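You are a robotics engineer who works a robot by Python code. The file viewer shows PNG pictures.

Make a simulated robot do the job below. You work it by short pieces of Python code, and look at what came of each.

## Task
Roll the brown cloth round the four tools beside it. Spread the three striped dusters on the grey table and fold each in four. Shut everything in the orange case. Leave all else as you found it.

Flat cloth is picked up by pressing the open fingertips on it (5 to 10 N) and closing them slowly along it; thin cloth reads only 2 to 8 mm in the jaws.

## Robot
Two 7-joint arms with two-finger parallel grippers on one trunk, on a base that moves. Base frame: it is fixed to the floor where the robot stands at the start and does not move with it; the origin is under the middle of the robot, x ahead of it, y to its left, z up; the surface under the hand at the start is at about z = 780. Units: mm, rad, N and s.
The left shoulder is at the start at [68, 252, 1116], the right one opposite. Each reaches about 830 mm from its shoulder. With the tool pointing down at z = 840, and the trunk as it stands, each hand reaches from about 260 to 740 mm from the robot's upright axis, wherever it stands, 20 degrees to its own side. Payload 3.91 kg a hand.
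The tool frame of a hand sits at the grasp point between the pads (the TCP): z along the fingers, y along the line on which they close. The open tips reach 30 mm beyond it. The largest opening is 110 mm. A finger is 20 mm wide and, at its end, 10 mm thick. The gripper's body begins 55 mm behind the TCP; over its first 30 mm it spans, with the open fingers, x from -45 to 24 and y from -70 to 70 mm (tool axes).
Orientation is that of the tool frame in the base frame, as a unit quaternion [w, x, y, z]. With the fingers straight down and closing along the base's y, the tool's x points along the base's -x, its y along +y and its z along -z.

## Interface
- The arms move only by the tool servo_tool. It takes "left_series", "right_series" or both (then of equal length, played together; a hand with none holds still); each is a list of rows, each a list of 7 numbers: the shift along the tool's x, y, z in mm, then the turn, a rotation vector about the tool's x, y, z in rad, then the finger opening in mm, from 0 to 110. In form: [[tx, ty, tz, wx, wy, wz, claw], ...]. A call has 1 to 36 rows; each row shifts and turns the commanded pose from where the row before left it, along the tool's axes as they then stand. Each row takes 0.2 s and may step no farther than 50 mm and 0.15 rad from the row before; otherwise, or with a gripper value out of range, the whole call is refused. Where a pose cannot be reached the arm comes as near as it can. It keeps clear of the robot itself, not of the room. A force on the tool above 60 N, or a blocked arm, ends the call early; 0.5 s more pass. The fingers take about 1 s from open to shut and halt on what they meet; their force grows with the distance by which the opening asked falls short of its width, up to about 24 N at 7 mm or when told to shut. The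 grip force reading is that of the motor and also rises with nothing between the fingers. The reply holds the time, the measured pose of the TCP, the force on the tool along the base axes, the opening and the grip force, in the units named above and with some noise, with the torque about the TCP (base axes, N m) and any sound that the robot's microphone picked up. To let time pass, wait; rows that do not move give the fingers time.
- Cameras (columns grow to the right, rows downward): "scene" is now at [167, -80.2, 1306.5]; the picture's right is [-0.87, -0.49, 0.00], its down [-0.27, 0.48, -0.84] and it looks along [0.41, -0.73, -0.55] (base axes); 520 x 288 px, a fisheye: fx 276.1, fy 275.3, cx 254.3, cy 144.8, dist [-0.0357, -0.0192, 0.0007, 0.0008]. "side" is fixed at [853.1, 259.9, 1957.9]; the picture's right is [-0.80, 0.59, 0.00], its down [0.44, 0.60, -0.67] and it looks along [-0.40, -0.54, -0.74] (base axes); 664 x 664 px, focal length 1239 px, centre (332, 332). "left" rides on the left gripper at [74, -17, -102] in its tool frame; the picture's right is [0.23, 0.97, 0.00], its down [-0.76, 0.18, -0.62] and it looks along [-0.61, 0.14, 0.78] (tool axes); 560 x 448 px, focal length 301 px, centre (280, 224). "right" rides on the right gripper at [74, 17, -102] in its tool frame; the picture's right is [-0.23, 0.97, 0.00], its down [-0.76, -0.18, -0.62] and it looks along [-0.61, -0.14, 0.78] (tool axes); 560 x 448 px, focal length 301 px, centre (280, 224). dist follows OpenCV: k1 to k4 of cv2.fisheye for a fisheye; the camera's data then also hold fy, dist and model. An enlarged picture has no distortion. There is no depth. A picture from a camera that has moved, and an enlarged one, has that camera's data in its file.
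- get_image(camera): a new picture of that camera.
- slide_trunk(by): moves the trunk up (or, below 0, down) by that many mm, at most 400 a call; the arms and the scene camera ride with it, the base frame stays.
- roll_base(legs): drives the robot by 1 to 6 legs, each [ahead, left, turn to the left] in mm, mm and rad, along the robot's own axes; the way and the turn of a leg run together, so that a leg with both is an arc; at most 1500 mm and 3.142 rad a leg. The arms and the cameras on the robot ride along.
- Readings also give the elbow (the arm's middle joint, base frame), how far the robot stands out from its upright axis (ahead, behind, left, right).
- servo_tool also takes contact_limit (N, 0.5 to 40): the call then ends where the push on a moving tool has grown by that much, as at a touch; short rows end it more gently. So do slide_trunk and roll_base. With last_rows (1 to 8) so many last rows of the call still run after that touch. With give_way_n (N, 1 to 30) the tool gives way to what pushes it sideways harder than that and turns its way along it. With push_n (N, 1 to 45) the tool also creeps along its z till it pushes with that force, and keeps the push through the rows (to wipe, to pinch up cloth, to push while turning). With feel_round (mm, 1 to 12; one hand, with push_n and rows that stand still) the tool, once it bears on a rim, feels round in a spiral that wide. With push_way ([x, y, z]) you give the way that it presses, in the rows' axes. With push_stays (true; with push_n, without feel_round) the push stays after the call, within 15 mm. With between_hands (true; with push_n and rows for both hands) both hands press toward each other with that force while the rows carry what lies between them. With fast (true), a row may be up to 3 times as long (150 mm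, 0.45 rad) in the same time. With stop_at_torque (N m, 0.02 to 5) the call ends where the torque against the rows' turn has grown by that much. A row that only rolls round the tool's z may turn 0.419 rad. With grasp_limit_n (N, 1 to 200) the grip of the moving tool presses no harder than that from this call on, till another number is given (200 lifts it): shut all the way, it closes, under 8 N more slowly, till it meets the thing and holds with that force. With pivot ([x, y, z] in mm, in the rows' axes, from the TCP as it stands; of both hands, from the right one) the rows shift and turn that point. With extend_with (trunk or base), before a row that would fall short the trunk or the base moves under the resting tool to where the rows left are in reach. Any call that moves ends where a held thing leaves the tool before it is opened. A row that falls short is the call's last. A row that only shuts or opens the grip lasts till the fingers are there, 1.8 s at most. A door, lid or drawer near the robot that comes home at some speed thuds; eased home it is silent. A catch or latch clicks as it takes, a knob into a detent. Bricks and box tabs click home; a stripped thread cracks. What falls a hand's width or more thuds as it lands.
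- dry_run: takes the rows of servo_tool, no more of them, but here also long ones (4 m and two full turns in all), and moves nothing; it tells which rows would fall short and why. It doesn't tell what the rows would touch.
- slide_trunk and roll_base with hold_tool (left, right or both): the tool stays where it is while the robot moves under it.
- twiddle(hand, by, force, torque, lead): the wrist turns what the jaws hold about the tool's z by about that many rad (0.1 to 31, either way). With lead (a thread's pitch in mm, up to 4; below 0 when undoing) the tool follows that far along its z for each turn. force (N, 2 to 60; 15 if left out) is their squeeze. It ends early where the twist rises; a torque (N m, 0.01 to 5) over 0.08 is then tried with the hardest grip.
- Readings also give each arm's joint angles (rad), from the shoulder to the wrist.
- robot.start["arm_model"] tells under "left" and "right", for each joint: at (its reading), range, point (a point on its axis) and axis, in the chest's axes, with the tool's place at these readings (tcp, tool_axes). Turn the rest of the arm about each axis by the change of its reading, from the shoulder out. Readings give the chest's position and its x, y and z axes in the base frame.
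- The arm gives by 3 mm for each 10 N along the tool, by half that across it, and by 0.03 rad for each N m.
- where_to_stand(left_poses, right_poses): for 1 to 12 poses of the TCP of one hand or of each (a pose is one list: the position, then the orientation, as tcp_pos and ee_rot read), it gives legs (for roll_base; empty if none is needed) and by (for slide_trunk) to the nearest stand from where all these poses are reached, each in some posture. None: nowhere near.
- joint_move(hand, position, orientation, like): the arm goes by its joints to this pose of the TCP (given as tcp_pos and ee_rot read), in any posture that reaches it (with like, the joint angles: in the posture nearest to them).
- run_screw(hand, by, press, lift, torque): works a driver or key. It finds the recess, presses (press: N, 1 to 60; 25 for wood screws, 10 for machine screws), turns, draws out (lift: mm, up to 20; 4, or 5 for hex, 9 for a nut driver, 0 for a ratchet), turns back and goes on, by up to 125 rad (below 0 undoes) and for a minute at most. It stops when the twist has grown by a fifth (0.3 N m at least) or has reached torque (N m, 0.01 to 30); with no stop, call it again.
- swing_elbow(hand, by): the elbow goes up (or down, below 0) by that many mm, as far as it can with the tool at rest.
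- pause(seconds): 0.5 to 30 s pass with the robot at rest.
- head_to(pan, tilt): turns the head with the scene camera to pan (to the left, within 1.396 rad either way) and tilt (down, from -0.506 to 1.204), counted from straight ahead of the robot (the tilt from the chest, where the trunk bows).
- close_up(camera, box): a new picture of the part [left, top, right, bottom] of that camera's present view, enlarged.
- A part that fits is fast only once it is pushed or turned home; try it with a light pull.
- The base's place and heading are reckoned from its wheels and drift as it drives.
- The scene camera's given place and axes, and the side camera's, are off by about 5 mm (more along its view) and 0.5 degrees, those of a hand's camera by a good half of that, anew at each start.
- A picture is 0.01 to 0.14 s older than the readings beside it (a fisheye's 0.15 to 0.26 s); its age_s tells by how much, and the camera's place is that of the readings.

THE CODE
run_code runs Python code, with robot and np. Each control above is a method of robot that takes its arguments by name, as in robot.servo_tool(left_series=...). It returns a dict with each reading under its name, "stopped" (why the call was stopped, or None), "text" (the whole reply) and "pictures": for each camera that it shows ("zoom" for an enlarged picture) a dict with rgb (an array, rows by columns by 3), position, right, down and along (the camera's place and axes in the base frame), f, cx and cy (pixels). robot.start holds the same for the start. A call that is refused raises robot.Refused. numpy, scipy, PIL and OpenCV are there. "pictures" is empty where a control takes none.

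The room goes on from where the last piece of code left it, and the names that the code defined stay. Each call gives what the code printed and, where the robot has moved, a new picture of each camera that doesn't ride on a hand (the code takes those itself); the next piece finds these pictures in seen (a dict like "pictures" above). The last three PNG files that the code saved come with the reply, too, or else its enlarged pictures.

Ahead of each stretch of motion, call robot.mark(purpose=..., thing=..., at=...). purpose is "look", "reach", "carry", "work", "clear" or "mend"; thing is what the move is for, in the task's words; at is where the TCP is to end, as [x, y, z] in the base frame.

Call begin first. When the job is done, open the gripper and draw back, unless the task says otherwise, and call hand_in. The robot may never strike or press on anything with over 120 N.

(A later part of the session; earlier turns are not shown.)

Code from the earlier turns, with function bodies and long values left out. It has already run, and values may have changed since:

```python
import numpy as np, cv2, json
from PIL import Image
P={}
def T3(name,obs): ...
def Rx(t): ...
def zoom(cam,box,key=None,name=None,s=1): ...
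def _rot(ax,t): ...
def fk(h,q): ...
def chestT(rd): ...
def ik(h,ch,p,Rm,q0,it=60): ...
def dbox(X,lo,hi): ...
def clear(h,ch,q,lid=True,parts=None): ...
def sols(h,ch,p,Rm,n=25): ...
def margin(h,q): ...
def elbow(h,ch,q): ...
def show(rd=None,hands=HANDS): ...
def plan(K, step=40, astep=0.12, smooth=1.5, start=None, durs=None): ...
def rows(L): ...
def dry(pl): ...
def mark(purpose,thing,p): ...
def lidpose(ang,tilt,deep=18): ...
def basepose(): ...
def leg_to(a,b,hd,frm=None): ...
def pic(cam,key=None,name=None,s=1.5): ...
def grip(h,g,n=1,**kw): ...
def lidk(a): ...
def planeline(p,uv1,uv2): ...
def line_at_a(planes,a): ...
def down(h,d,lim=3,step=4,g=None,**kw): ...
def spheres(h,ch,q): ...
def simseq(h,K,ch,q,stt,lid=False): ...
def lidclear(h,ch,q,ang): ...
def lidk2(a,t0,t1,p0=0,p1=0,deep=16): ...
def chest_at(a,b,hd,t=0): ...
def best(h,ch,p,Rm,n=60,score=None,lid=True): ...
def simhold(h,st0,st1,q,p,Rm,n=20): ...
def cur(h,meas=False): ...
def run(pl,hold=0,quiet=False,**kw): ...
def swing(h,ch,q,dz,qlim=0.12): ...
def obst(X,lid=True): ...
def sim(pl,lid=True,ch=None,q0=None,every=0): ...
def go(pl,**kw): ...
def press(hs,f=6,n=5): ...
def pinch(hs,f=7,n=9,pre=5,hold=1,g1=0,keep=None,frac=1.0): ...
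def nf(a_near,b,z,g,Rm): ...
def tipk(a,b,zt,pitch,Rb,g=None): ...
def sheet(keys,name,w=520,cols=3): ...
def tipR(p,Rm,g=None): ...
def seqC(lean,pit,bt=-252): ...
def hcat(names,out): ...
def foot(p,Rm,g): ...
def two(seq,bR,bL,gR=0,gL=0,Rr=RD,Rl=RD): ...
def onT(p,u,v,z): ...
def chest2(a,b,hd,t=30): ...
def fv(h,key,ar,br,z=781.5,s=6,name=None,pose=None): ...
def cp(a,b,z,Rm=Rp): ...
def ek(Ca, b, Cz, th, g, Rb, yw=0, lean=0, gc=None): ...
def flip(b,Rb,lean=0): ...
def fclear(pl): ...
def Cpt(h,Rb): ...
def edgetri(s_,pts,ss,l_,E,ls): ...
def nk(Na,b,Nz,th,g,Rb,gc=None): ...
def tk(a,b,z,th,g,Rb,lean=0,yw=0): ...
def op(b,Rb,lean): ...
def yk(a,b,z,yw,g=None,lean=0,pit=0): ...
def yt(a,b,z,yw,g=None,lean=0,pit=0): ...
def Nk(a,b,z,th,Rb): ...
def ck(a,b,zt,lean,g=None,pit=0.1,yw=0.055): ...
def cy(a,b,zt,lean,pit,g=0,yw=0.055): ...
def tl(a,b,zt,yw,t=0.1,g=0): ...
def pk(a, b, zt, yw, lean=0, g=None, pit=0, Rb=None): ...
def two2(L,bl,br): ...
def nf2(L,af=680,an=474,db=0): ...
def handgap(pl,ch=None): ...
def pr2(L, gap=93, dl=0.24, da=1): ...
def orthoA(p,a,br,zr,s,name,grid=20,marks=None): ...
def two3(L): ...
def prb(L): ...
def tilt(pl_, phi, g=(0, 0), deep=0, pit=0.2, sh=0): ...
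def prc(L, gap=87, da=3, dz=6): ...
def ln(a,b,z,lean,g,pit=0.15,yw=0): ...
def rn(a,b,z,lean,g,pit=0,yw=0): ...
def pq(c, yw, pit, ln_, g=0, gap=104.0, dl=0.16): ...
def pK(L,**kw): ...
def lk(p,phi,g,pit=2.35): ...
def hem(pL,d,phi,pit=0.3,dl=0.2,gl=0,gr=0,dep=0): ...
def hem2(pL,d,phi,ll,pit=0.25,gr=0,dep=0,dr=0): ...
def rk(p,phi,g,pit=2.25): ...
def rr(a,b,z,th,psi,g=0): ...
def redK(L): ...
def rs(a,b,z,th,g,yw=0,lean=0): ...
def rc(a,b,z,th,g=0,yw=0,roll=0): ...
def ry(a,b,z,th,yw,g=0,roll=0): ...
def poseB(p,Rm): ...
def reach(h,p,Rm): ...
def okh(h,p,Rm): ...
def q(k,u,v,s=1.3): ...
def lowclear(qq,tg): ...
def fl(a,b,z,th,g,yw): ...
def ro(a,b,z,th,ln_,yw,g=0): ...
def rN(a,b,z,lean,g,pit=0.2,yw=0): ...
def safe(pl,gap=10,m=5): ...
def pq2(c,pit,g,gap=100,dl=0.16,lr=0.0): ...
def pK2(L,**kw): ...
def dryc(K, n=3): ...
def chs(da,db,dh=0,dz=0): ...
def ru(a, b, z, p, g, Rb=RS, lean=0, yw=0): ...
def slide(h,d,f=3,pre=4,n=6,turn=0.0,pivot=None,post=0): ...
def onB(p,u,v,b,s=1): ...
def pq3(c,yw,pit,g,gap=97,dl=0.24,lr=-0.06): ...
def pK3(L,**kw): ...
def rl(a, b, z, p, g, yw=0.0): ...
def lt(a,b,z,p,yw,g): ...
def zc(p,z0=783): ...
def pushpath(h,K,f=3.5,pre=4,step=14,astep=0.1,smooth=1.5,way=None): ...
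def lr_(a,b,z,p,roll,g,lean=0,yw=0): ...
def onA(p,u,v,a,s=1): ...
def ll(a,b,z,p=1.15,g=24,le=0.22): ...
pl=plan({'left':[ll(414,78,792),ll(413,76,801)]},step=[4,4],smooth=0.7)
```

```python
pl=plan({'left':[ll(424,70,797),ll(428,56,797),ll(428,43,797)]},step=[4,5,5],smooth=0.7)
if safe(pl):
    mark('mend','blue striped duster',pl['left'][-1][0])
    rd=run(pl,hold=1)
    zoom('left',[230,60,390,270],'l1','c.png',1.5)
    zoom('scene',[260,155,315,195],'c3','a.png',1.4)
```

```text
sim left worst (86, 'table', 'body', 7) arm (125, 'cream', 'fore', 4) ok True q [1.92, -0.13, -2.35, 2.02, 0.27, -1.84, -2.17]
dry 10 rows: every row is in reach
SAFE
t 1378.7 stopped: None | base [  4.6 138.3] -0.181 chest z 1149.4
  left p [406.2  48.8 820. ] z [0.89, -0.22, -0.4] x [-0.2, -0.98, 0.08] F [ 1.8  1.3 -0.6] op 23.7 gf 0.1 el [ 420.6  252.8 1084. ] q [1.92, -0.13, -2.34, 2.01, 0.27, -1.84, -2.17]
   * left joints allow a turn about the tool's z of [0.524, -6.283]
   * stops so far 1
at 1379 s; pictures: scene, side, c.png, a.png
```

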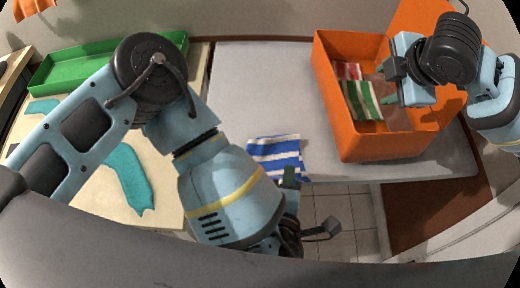

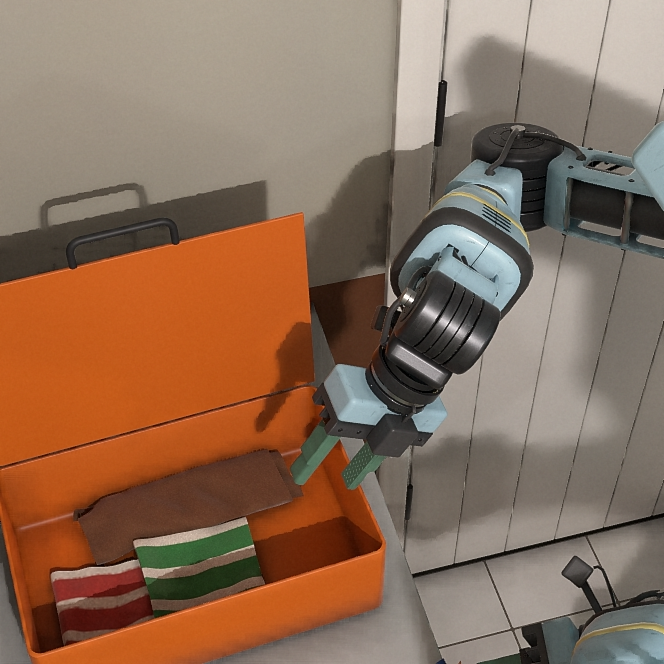

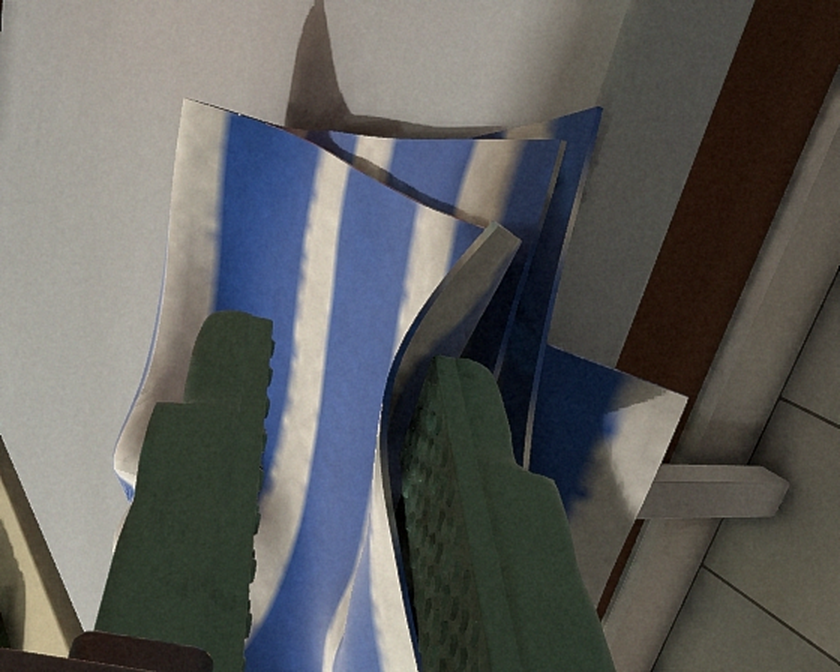

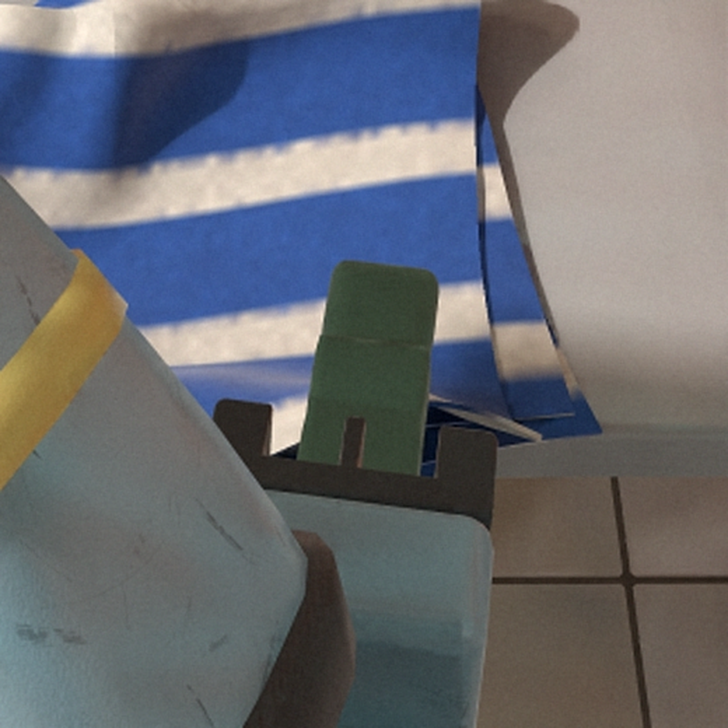

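```python
pl=plan({'left':[ll(430,42,796,g=15),ll(432,41,796,g=9)]},step=4,smooth=0.5,durs=[2,1])
mark('mend','blue striped duster',pl['left'][-1][0])
rd=run(pl,quiet=True);rd=grip('left',0,1)
zoom('left',[240,100,360,240],'l1','c.png',1.5)
zoom('scene',[260,155,315,195],'c3','a.png',1.4)
```

```text
t 1380.4 stopped: None | base [  4.6 138.3] -0.181 chest z 1149.4
  left p [406.8  47.4 811.5] z [0.9, -0.21, -0.39] x [-0.19, -0.98, 0.09] F [ 1.5  1.2 -1. ] op 1.8 gf 23.6 el [ 418.7  249.8 1076.1] q [1.9, -0.14, -2.36, 1.98, 0.26, -1.84, -2.16]
   * left_mean force [1.94, 0.56, -0.94]
   * right_mean force [-0.61, 0.23, -0.38]
   * left joints allow a turn about the tool's z of [0.524, -6.283]
   * stops so far 1
at 1380 s; pictures: scene, side, c.png, a.png
```

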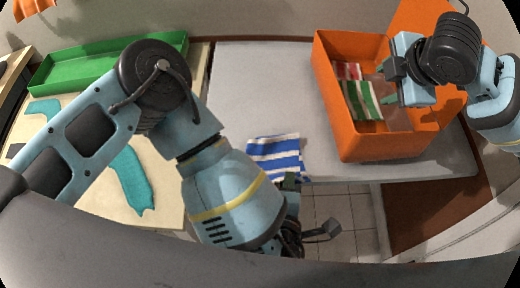

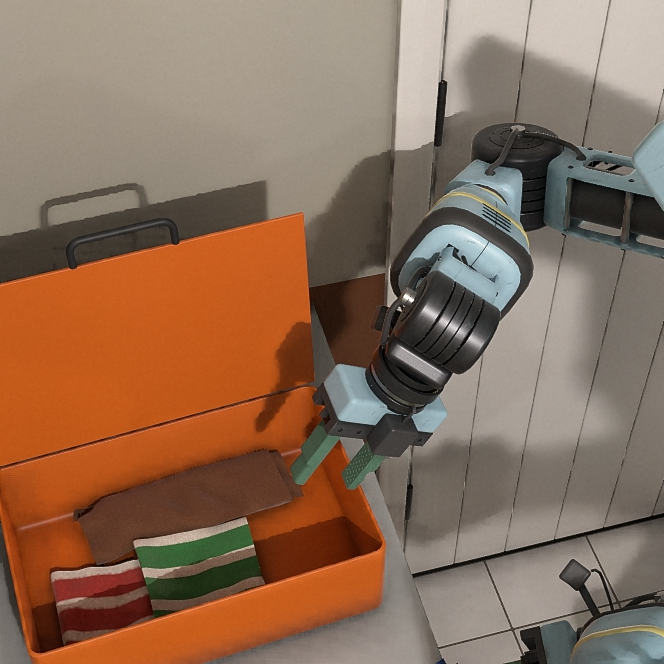

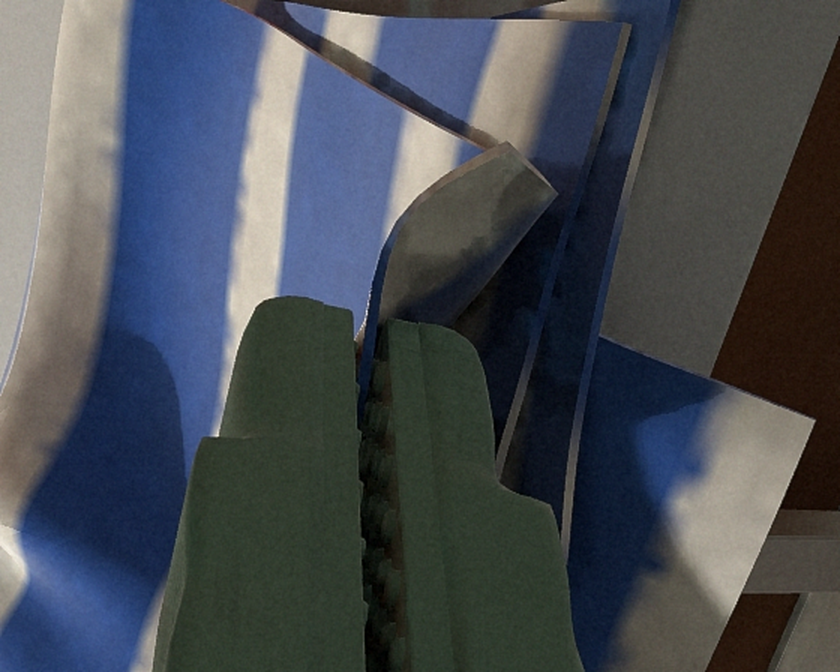

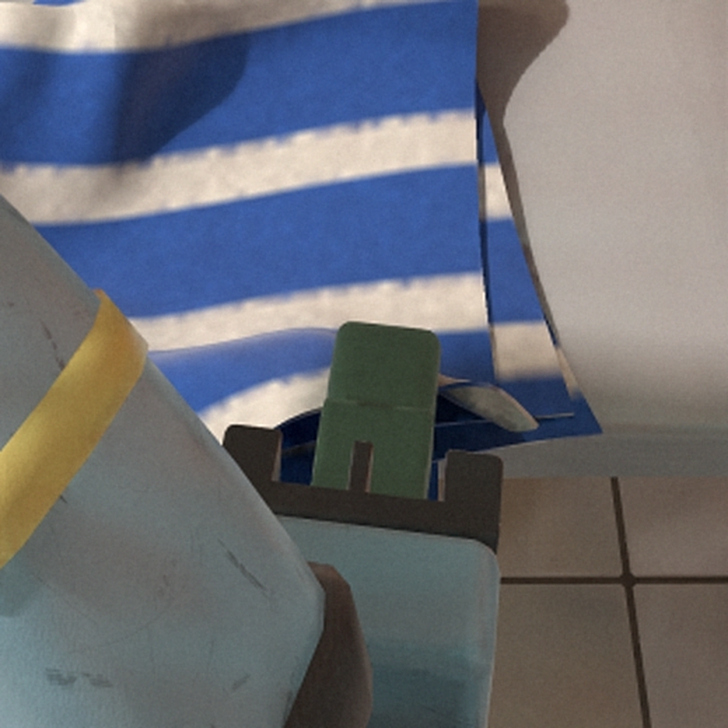

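```python
KL=[lr_(433,52,825,1.05,-1.35,0,0.22),lr_(438,90,862,0.85,-0.8,0,0.2),lr_(445,128,876,0.65,-0.2,0,0.2),lr_(447,140,876,0.6,0.0,0,0.2),lr_(447,140,876,0.6,0.0,0,0.2)]
KR=[rs(490,-125,965,0.6,50,0.0),rs(430,-110,920,0.75,50,0.0),rs(385,-50,840,0.95,52,0.0),rs(375,10,785,1.12,52,0.0),rs(385,38,770,1.15,52,0.0)]
pl=plan({'left':KL,'right':KR},step=[12,20,28,22,12],astep=0.11,smooth=1.5)
if safe(pl,gap=15):
    mark('mend','blue striped duster',pl['left'][-1][0])
    rd=run(pl,hold=1)
    pic('left','l0','c.png',1.3);pic('right','r0','d.png',1.3);hcat(['c.png','d.png'],'e.png')
    zoom('scene',[220,110,330,220],'c1','a.png',1.4);Image.open('e.png').save('e.png')
```

```text
sim left worst (82, 'table', 'body', 0) arm (130, 'cream', 'fore', 0) ok True q [1.7, 0.58, -1.58, 2.38, 0.61, -1.65, -1.29]
 sim right worst (57, 'wallR', 'elbow', 9) arm (57, 'wallR', 'elbow', 9) ok False q [1.09, 0.44, -1.77, 2.14, -0.62, -1.6, 0.01]
 hand gap (89, 13, 'body', 'body')
dry 23 rows: right hand would fall short: row 11, 12, 13 (row 11: joint 4 at its end (1 is at the shoulder); short by 9.0 mm and 0.017 rad; the last pose is in reach with the trunk moved by 50.0 mm; with extend_with the robot looks for a place from which the rows are in reach)
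NOT SAFE
at 1380 s; pictures: scene, side
```

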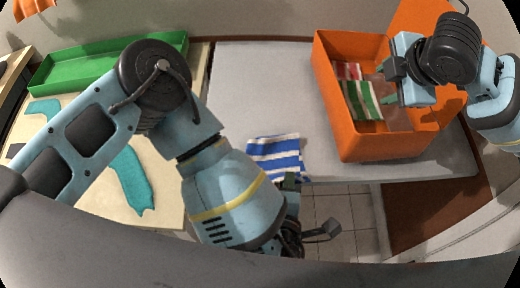

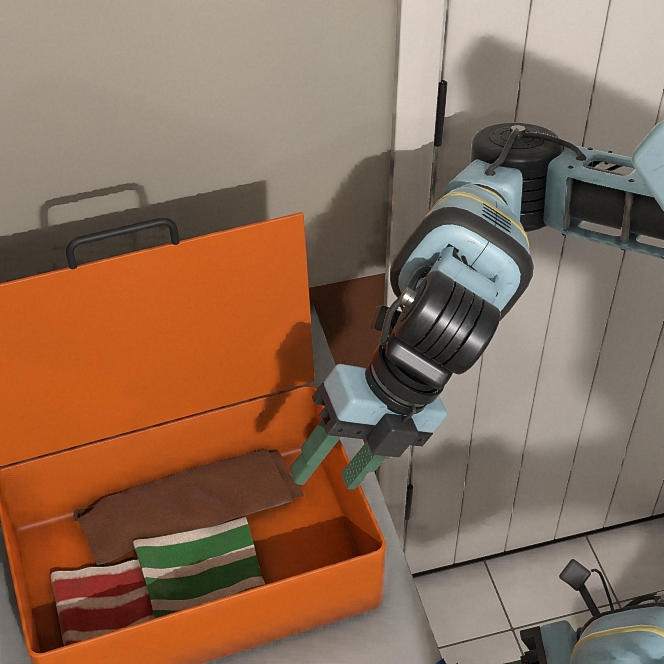

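```python
KR=[rs(505,-110,965,0.55,50,0.0),rs(465,-60,925,0.6,50,0.0),rs(415,-10,850,0.75,52,0.0),rs(382,20,788,1.05,52,0.0),rs(385,38,770,1.15,52,0.0)]
pl=plan({'left':KL,'right':KR},step=[12,20,28,22,12],astep=0.11,smooth=1.5)
if safe(pl,gap=15):
    mark('mend','blue striped duster',pl['left'][-1][0])
    rd=run(pl,hold=1)
    pic('left','l0','c.png',1.3);pic('right','r0','d.png',1.3);hcat(['c.png','d.png'],'e.png')
    zoom('scene',[220,110,330,220],'c1','a.png',1.4);Image.open('e.png').save('e.png')
```

```text
sim left worst (82, 'table', 'body', 0) arm (130, 'cream', 'fore', 0) ok True q [1.7, 0.58, -1.58, 2.38, 0.61, -1.65, -1.28]
 sim right worst (82, 'wallR', 'elbow', 0) arm (82, 'wallR', 'elbow', 0) ok True q [1.25, 0.4, -1.94, 2.14, -0.53, -1.69, 0.15]
 hand gap (44, 13, 'body', 'body')
dry 22 rows: every row is in reach
SAFE
t 1385.2 stopped: None | base [  4.6 138.3] -0.181 chest z 1148.5
  left p [430.8 146.4 900.2] z [0.55, -0.2, -0.81] x [0.83, 0.0, 0.56] F [ 1.1  1.1 -0.1] op 1.8 gf 23.9 el [ 417.   479.3 1043.1] q [1.7, 0.58, -1.58, 2.38, 0.61, -1.65, -1.29]
  right p [357.4  39.2 782.6] z [0.91, -0.0, -0.41] x [-0.01, -1.0, -0.01] F [-0.6  0.2 -0.3] op 53.1 gf 0.1 el [ 219.7 -263.   908. ] q [1.25, 0.4, -1.93, 2.14, -0.52, -1.7, 0.14]
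   * left joints allow a turn about the tool's z of [2.618, -4.538]
   * right joints allow a turn about the tool's z of [3.665, -4.014]
   * stops so far 1
at 1385 s; pictures: scene, side, d.png, a.png, e.png
```

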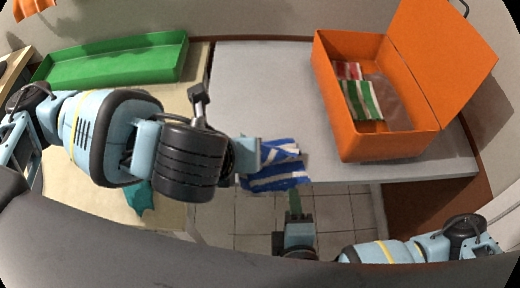

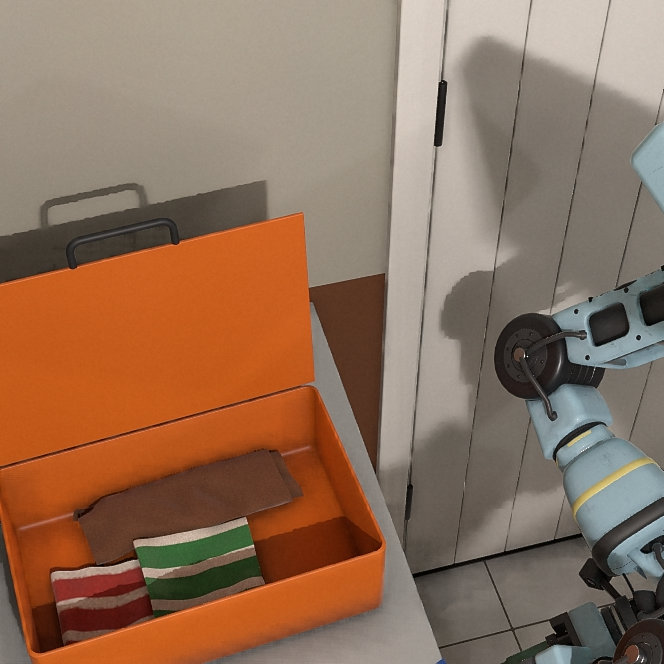

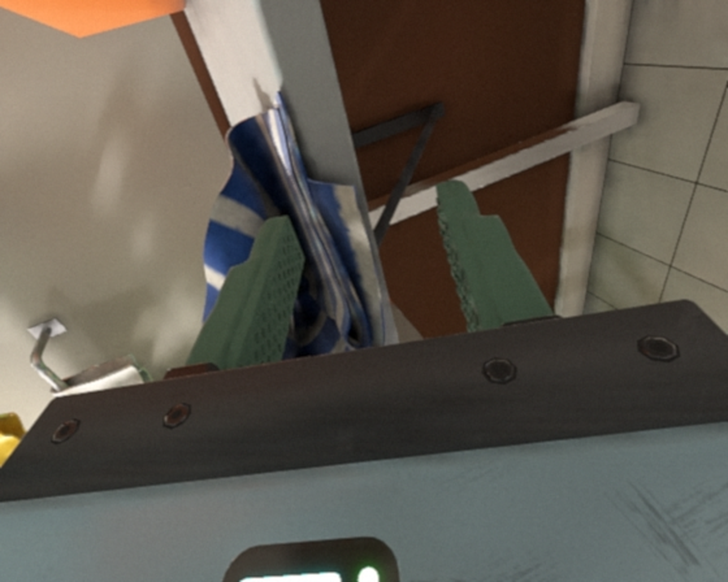

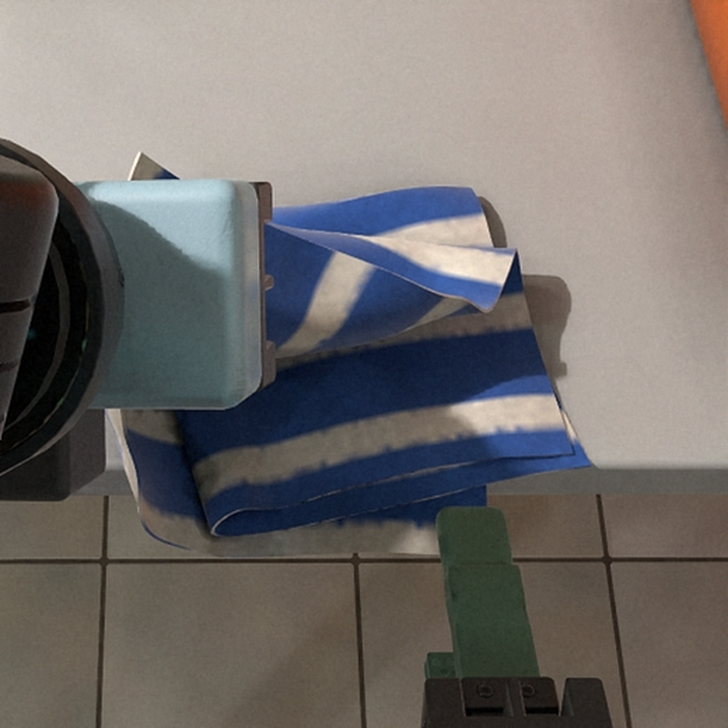

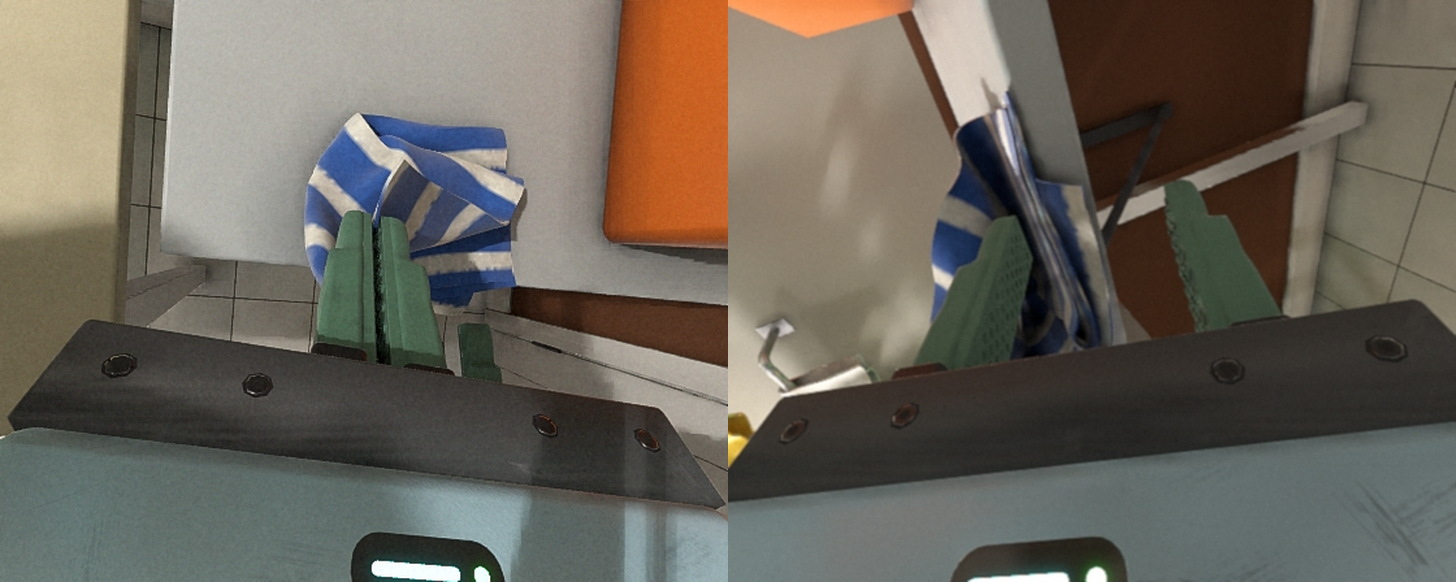

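```python
import inspect
print(cur('left',True)); print(cur('right',True))
pic('right'); pic('left')
zoom('scene',[220,110,330,220])
```

```text
(array([430.8, 146.4, 900.2]), array([[ 0.8, -0.1,  0.6],
       [ 0. , -1. , -0.2],
       [ 0.6,  0.2, -0.8]]), 1.8)
(array([357.4,  39.2, 782.6]), array([[-0. , -0.4,  0.9],
       [-1. ,  0. , -0. ],
       [-0. , -0.9, -0.4]]), 53.1)
at 1385 s; pictures: 2489_zoom.png
```

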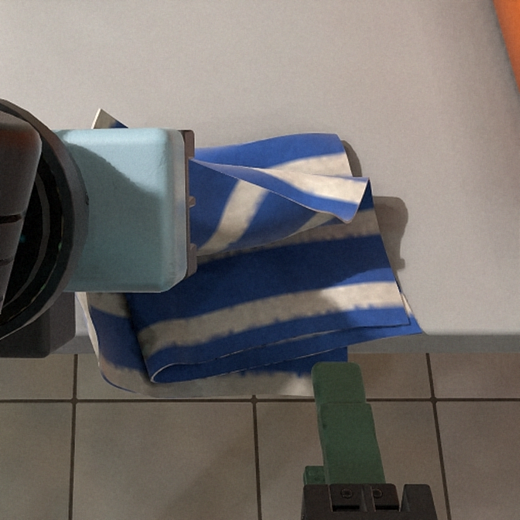

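```python
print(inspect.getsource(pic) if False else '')
pic('right','r0','r0.png'); pic('left','l0','l0.png')
zoom('side',[100,250,400,550],'s0','s0.png')
import os
print(os.getcwd())
```

```text
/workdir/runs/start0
at 1385 s; pictures: r0.png, l0.png, s0.png
```

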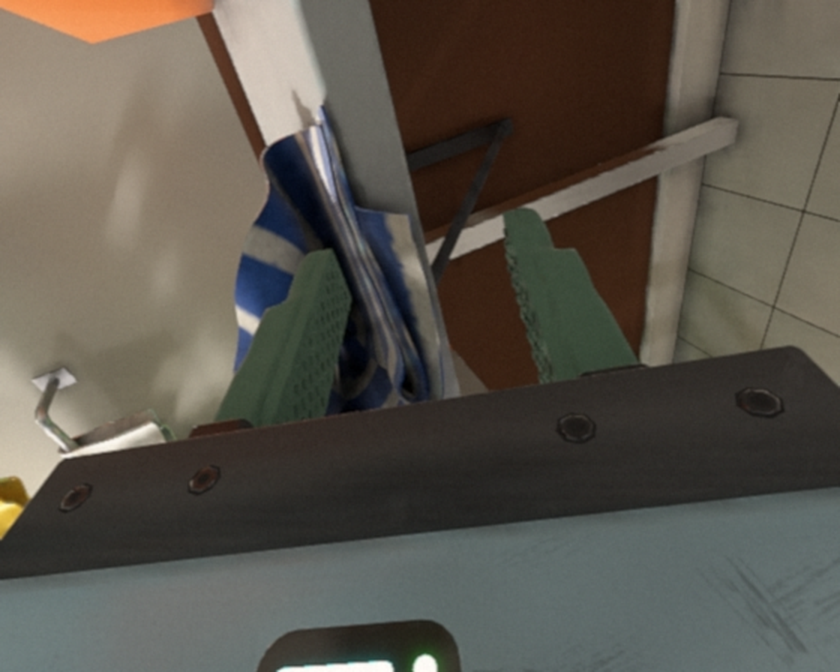

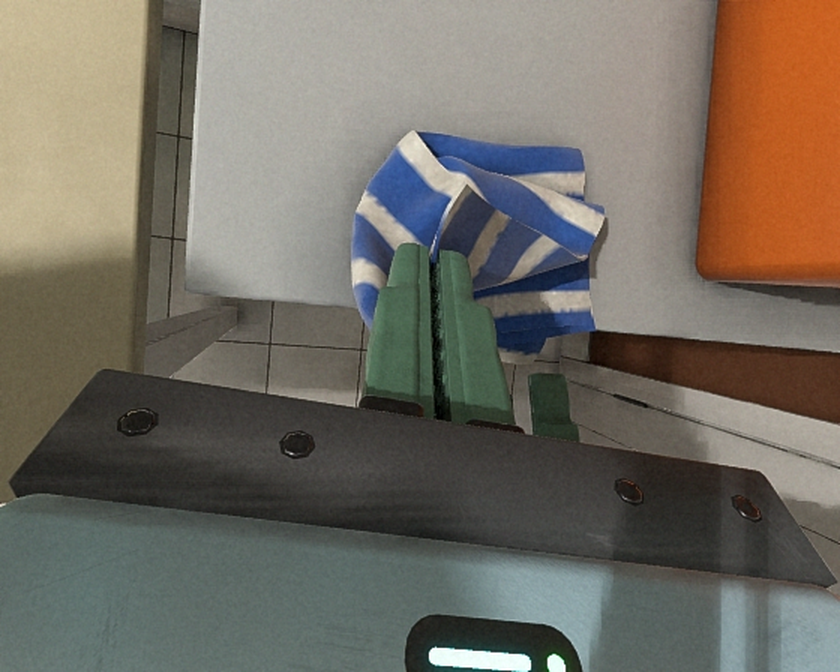

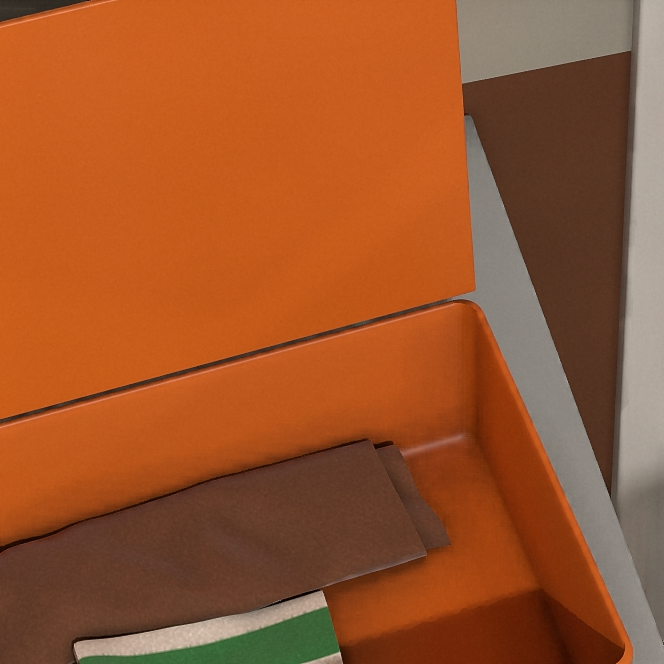

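```python
import dis
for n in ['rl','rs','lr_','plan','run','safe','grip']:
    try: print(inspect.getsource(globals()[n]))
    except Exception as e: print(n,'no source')
np.set_printoptions(precision=2,suppress=True)
print(rl(415,44,746,1.2,58))
print(rs(385,38,770,1.15,52))
print(lr_(447,140,876,0.6,0,0,0.2))
print(pq2((423,76,785),1.0,20,gap=97,dl=0.24,lr=-0.06))
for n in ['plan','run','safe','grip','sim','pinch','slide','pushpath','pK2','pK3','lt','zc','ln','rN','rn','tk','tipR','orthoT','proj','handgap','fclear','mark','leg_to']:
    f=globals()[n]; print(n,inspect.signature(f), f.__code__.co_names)
```

```text
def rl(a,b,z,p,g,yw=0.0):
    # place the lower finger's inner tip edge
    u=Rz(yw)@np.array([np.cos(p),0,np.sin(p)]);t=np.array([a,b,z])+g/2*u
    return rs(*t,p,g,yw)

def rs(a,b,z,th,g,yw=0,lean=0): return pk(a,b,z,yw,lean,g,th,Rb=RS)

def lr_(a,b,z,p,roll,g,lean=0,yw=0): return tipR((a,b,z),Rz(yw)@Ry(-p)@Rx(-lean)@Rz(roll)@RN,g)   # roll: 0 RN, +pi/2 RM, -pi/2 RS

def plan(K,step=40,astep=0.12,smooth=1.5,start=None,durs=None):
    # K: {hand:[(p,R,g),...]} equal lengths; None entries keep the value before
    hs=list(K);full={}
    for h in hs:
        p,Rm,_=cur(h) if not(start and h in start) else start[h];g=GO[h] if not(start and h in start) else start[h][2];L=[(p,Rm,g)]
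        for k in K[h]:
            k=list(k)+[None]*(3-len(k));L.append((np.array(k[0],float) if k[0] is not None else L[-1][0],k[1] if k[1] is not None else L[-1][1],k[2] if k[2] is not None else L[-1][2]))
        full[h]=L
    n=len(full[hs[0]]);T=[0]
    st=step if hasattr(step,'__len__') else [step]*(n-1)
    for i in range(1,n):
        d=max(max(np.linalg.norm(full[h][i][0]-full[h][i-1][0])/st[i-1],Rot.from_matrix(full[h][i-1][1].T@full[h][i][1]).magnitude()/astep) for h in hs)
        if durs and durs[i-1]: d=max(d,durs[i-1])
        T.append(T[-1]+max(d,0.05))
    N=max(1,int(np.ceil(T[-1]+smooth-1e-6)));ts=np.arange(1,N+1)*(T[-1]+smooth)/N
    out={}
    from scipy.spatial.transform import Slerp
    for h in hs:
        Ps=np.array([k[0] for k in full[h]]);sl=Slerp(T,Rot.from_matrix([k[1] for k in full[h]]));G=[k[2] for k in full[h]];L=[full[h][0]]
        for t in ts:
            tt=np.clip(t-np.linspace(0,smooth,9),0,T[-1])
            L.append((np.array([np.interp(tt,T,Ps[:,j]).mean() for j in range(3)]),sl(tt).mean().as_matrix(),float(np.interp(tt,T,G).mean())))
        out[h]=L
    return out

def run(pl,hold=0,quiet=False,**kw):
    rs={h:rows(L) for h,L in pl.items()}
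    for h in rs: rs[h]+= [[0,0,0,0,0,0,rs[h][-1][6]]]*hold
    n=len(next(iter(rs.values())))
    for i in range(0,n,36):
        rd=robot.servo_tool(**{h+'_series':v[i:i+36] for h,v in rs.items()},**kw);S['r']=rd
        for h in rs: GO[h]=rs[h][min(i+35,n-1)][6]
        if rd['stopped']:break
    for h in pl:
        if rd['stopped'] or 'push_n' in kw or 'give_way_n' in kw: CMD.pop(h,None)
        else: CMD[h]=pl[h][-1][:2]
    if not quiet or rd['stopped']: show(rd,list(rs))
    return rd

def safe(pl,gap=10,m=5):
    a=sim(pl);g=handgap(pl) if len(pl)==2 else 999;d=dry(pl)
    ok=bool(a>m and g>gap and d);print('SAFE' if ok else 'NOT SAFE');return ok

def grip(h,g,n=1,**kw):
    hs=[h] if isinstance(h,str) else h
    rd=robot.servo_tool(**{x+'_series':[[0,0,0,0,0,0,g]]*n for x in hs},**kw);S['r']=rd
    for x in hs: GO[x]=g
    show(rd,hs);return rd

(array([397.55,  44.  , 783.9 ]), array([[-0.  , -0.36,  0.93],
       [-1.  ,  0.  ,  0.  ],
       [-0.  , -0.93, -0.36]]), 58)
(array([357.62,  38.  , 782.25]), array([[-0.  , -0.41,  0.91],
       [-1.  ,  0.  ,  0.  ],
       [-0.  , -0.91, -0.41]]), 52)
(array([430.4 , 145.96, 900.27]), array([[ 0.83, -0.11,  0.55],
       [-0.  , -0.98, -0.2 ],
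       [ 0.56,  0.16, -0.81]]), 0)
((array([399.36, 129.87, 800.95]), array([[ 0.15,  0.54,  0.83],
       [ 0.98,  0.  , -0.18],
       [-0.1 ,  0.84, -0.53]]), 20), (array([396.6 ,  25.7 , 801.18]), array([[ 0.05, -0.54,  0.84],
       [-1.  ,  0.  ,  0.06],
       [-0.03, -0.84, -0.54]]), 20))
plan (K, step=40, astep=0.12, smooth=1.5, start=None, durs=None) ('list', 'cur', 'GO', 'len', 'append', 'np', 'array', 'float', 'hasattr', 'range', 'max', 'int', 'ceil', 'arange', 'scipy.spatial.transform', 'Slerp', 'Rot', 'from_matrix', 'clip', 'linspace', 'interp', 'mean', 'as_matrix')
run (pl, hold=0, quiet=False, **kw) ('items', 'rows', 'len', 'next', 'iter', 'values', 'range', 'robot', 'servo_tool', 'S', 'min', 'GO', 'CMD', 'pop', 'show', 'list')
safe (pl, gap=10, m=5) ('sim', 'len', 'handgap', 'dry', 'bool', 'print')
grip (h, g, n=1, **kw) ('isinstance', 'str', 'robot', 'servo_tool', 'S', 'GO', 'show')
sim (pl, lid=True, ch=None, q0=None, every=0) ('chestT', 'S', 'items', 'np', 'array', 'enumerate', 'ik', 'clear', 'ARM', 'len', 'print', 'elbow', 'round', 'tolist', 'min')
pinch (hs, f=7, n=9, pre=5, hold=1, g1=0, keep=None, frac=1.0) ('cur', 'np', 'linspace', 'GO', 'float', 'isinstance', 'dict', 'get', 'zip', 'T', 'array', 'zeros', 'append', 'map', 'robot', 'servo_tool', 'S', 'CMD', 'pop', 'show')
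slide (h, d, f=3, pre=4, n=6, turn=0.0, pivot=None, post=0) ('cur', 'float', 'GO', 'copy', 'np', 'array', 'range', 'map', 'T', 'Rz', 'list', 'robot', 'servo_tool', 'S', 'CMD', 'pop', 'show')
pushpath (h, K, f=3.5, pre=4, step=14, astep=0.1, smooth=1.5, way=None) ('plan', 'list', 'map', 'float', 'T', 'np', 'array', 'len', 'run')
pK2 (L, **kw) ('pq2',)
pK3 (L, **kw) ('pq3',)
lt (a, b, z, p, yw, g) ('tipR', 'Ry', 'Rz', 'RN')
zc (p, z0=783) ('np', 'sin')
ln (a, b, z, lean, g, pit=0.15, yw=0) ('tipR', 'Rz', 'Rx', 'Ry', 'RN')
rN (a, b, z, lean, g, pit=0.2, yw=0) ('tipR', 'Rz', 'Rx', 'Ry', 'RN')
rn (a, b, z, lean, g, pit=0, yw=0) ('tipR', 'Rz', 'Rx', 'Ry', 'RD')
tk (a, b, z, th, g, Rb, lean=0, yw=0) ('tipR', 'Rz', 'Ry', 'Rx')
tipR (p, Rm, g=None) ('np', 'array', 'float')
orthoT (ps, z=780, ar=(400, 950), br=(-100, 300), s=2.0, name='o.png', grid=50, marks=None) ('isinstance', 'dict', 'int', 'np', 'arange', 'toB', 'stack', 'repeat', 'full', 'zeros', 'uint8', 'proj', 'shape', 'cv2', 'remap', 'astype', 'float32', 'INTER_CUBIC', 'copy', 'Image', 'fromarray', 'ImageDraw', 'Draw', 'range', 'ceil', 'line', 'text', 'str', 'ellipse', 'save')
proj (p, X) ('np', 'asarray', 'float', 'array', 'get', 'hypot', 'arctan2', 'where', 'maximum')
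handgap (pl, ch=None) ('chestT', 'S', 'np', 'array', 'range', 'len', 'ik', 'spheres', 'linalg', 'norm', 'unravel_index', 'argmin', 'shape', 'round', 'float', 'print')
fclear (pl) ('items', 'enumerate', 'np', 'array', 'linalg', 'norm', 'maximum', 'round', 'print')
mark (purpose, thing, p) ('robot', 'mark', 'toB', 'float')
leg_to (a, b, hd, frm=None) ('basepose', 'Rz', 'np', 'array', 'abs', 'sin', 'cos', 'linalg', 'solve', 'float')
at 1385 s; pictures: none, as the robot has not moved
```

```python
zoom('right',[150,50,350,250],'r1','r1.png')
zoom('left',[280,160,420,300],'l1','l1.png')
zoom('scene',[270,160,320,210],'s1','s1.png')
```

```text
at 1385 s; pictures: r1.png, l1.png, s1.png
```

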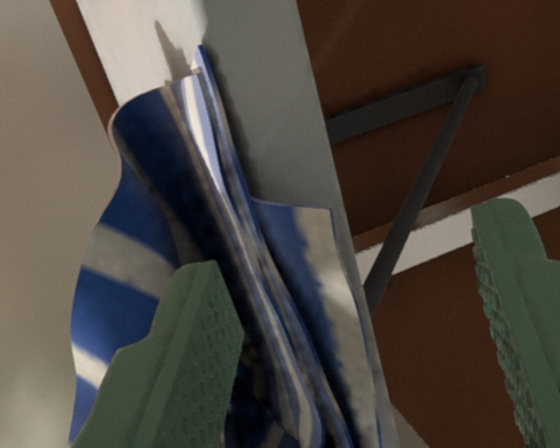

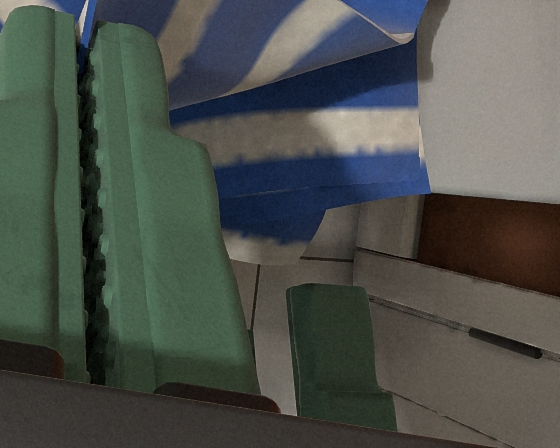

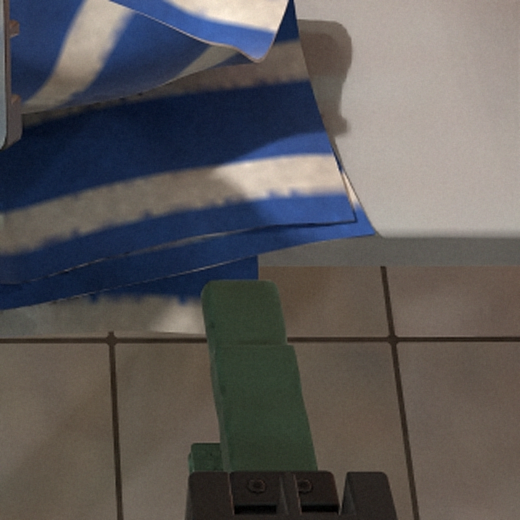

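```python
for uv in [(372,234),(258,255),(190,268),(100,287),(0,305),(355,222),(190,245)]:
    print(uv,onT(P['s1'],*uv,783))
for uv in [(430,192),(326,208),(222,222)]:
    print('l',uv,onT(P['l1'],*uv,783))
T3('Wb',[q('r1',332,209,1),q('l1',311,257,1)])
T3('inner corner',[q('r1',200,46,1),q('l1',430,192,1),q('s1',373,234,1)])
```

```text
(372, 234) [426.11  -8.58 783.  ]
(258, 255) [420.25  25.08 783.  ]
(190, 268) [416.65  44.96 783.  ]
(100, 287) [411.38  71.08 783.  ]
(0, 305) [406.53  99.72 783.  ]
(355, 222) [430.01  -4.16 783.  ]
(190, 245) [423.81  44.35 783.  ]
l (430, 192) [424.82  -5.08 783.  ]
l (326, 208) [418.28  29.39 783.  ]
l (222, 222) [412.73  61.65 783.  ]
Wb [400.42  24.15 765.  ] [2.9 2.9]
inner corner [426.49 -10.12 776.6 ] [1.1 1.9 2.3]
at 1385 s; pictures: none, as the robot has not moved
```

```python
K={'right':[rl(409,44,747,1.28,52),rl(411,44,762,1.3,33),rl(410.5,44,771,1.3,17),rl(410.5,44,773,1.3,10)]}
pl=plan(K,step=[25,12,8,5],astep=0.1,smooth=1.2)
if safe(pl):
    mark('reach','blue duster',rl(410.5,44,773,1.3,10)[0])
    run(pl,hold=1)
    zoom('right',[150,50,350,250],'r1','r1.png')
    zoom('left',[280,160,420,300],'l1','l1.png')
    zoom('scene',[270,160,320,210],'s1','s1.png')
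```

```text
sim right worst (100, 'table', 'body', 2) arm (161, 'table', 'fore', 3) ok True q [1.27, 0.37, -1.96, 2.04, -0.66, -1.67, 0.19]
dry 4 rows: every row is in reach
SAFE
t 1386.3 stopped: None | base [  4.58 138.34] -0.181 chest z 1149.0
  right p [383.07  44.2  786.2 ] z [0.96, -0.0, -0.27] x [-0.0, -1.0, 0.01] F [-0.61  0.2  -0.3 ] op 10.3 gf 0.1 el [ 227.97 -253.79  911.1 ] q [1.27, 0.36, -1.96, 2.03, -0.65, -1.67, 0.19]
   * right joints allow a turn about the tool's z of [3.491, -3.84]
   * stops so far 1
at 1386 s; pictures: scene, side, r1.png, l1.png, s1.png
```

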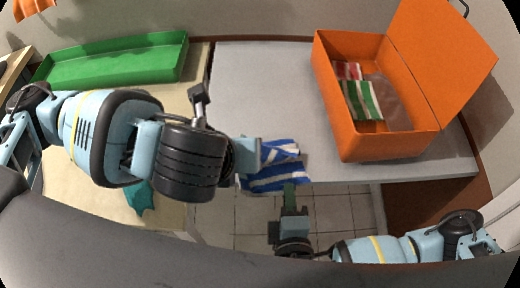

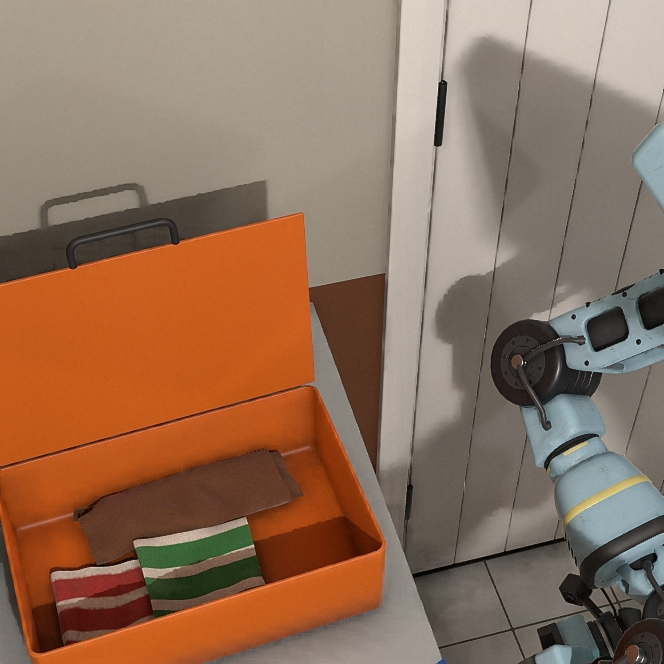

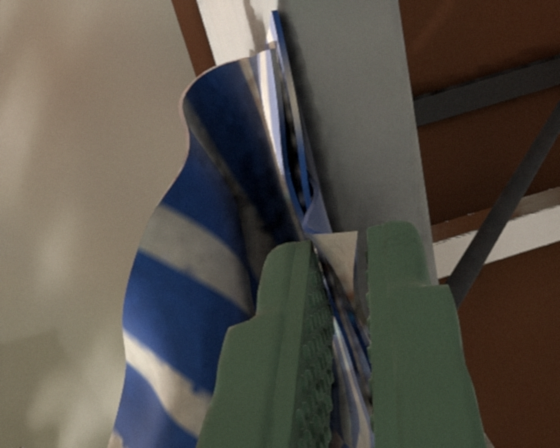

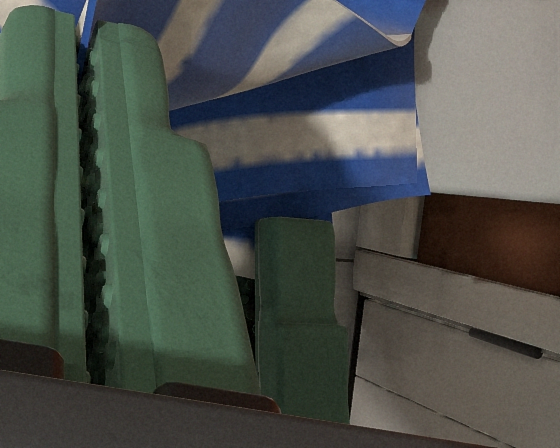

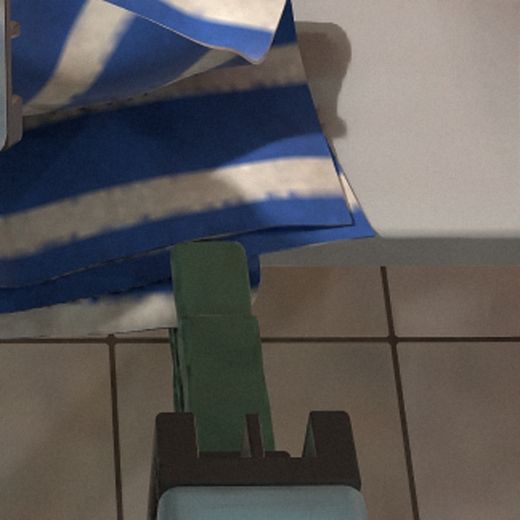

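```python
zoom('right',[235,125,305,195],'r2','r2.png',1.5)
zoom('scene',[280,175,305,200],'s2','s2.png')
```

```text
at 1386 s; pictures: r2.png, s2.png
```

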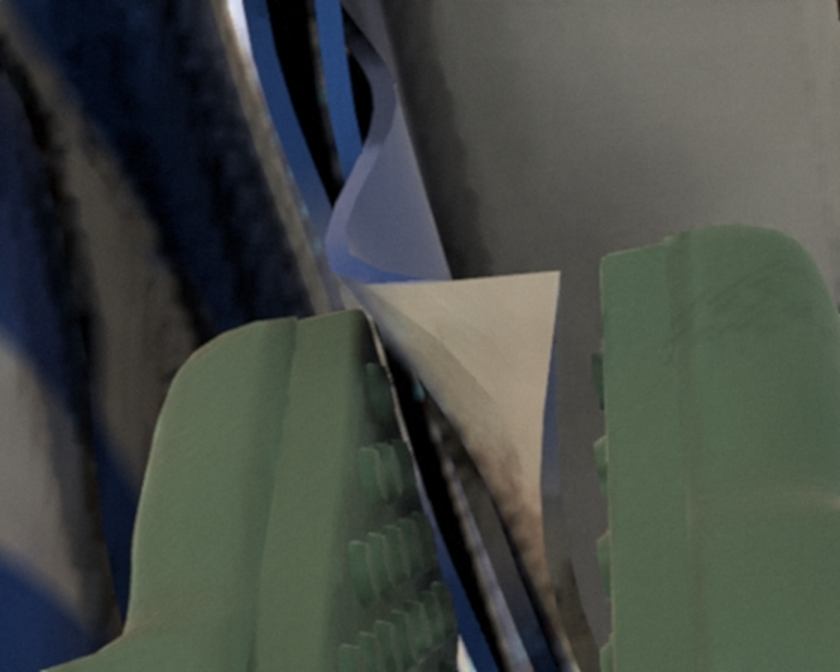

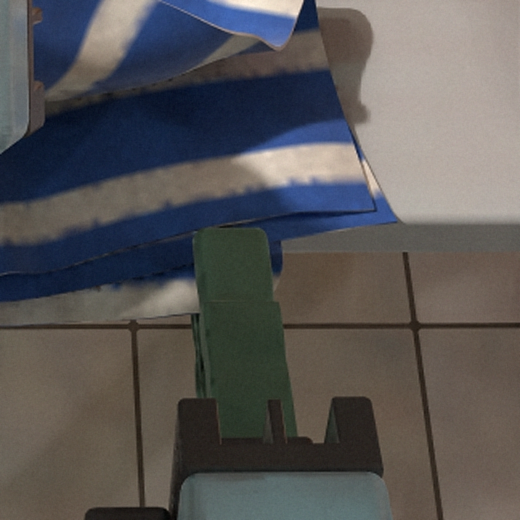

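```python
K={'right':[rl(409,44,756,1.33,32),rl(420,44,754,1.36,36)]}
pl=plan(K,step=[12,10],astep=0.1,smooth=1.0)
if safe(pl):
    mark('mend','blue duster',rl(420,44,754,1.36,36)[0])
    run(pl,hold=1)
    zoom('right',[200,90,340,230],'r2','r2.png',1.3)
    zoom('scene',[280,175,305,200],'s2','s2.png')
```

```text
sim right worst (89, 'table', 'body', 3) arm (151, 'table', 'fore', 3) ok True q [1.27, 0.35, -1.97, 1.96, -0.71, -1.65, 0.24]
dry 3 rows: every row is in reach
SAFE
t 1387.3 stopped: None | base [  4.58 138.34] -0.181 chest z 1149.0
  right p [395.02  43.71 777.8 ] z [0.98, 0.01, -0.21] x [0.01, -1.0, -0.0] F [-0.61  0.2  -0.3 ] op 36.1 gf 0.1 el [ 227.28 -251.7   909.  ] q [1.27, 0.35, -1.97, 1.96, -0.72, -1.64, 0.24]
   * right joints allow a turn about the tool's z of [3.491, -3.84]
   * stops so far 1
at 1387 s; pictures: scene, side, r2.png, s2.png
```

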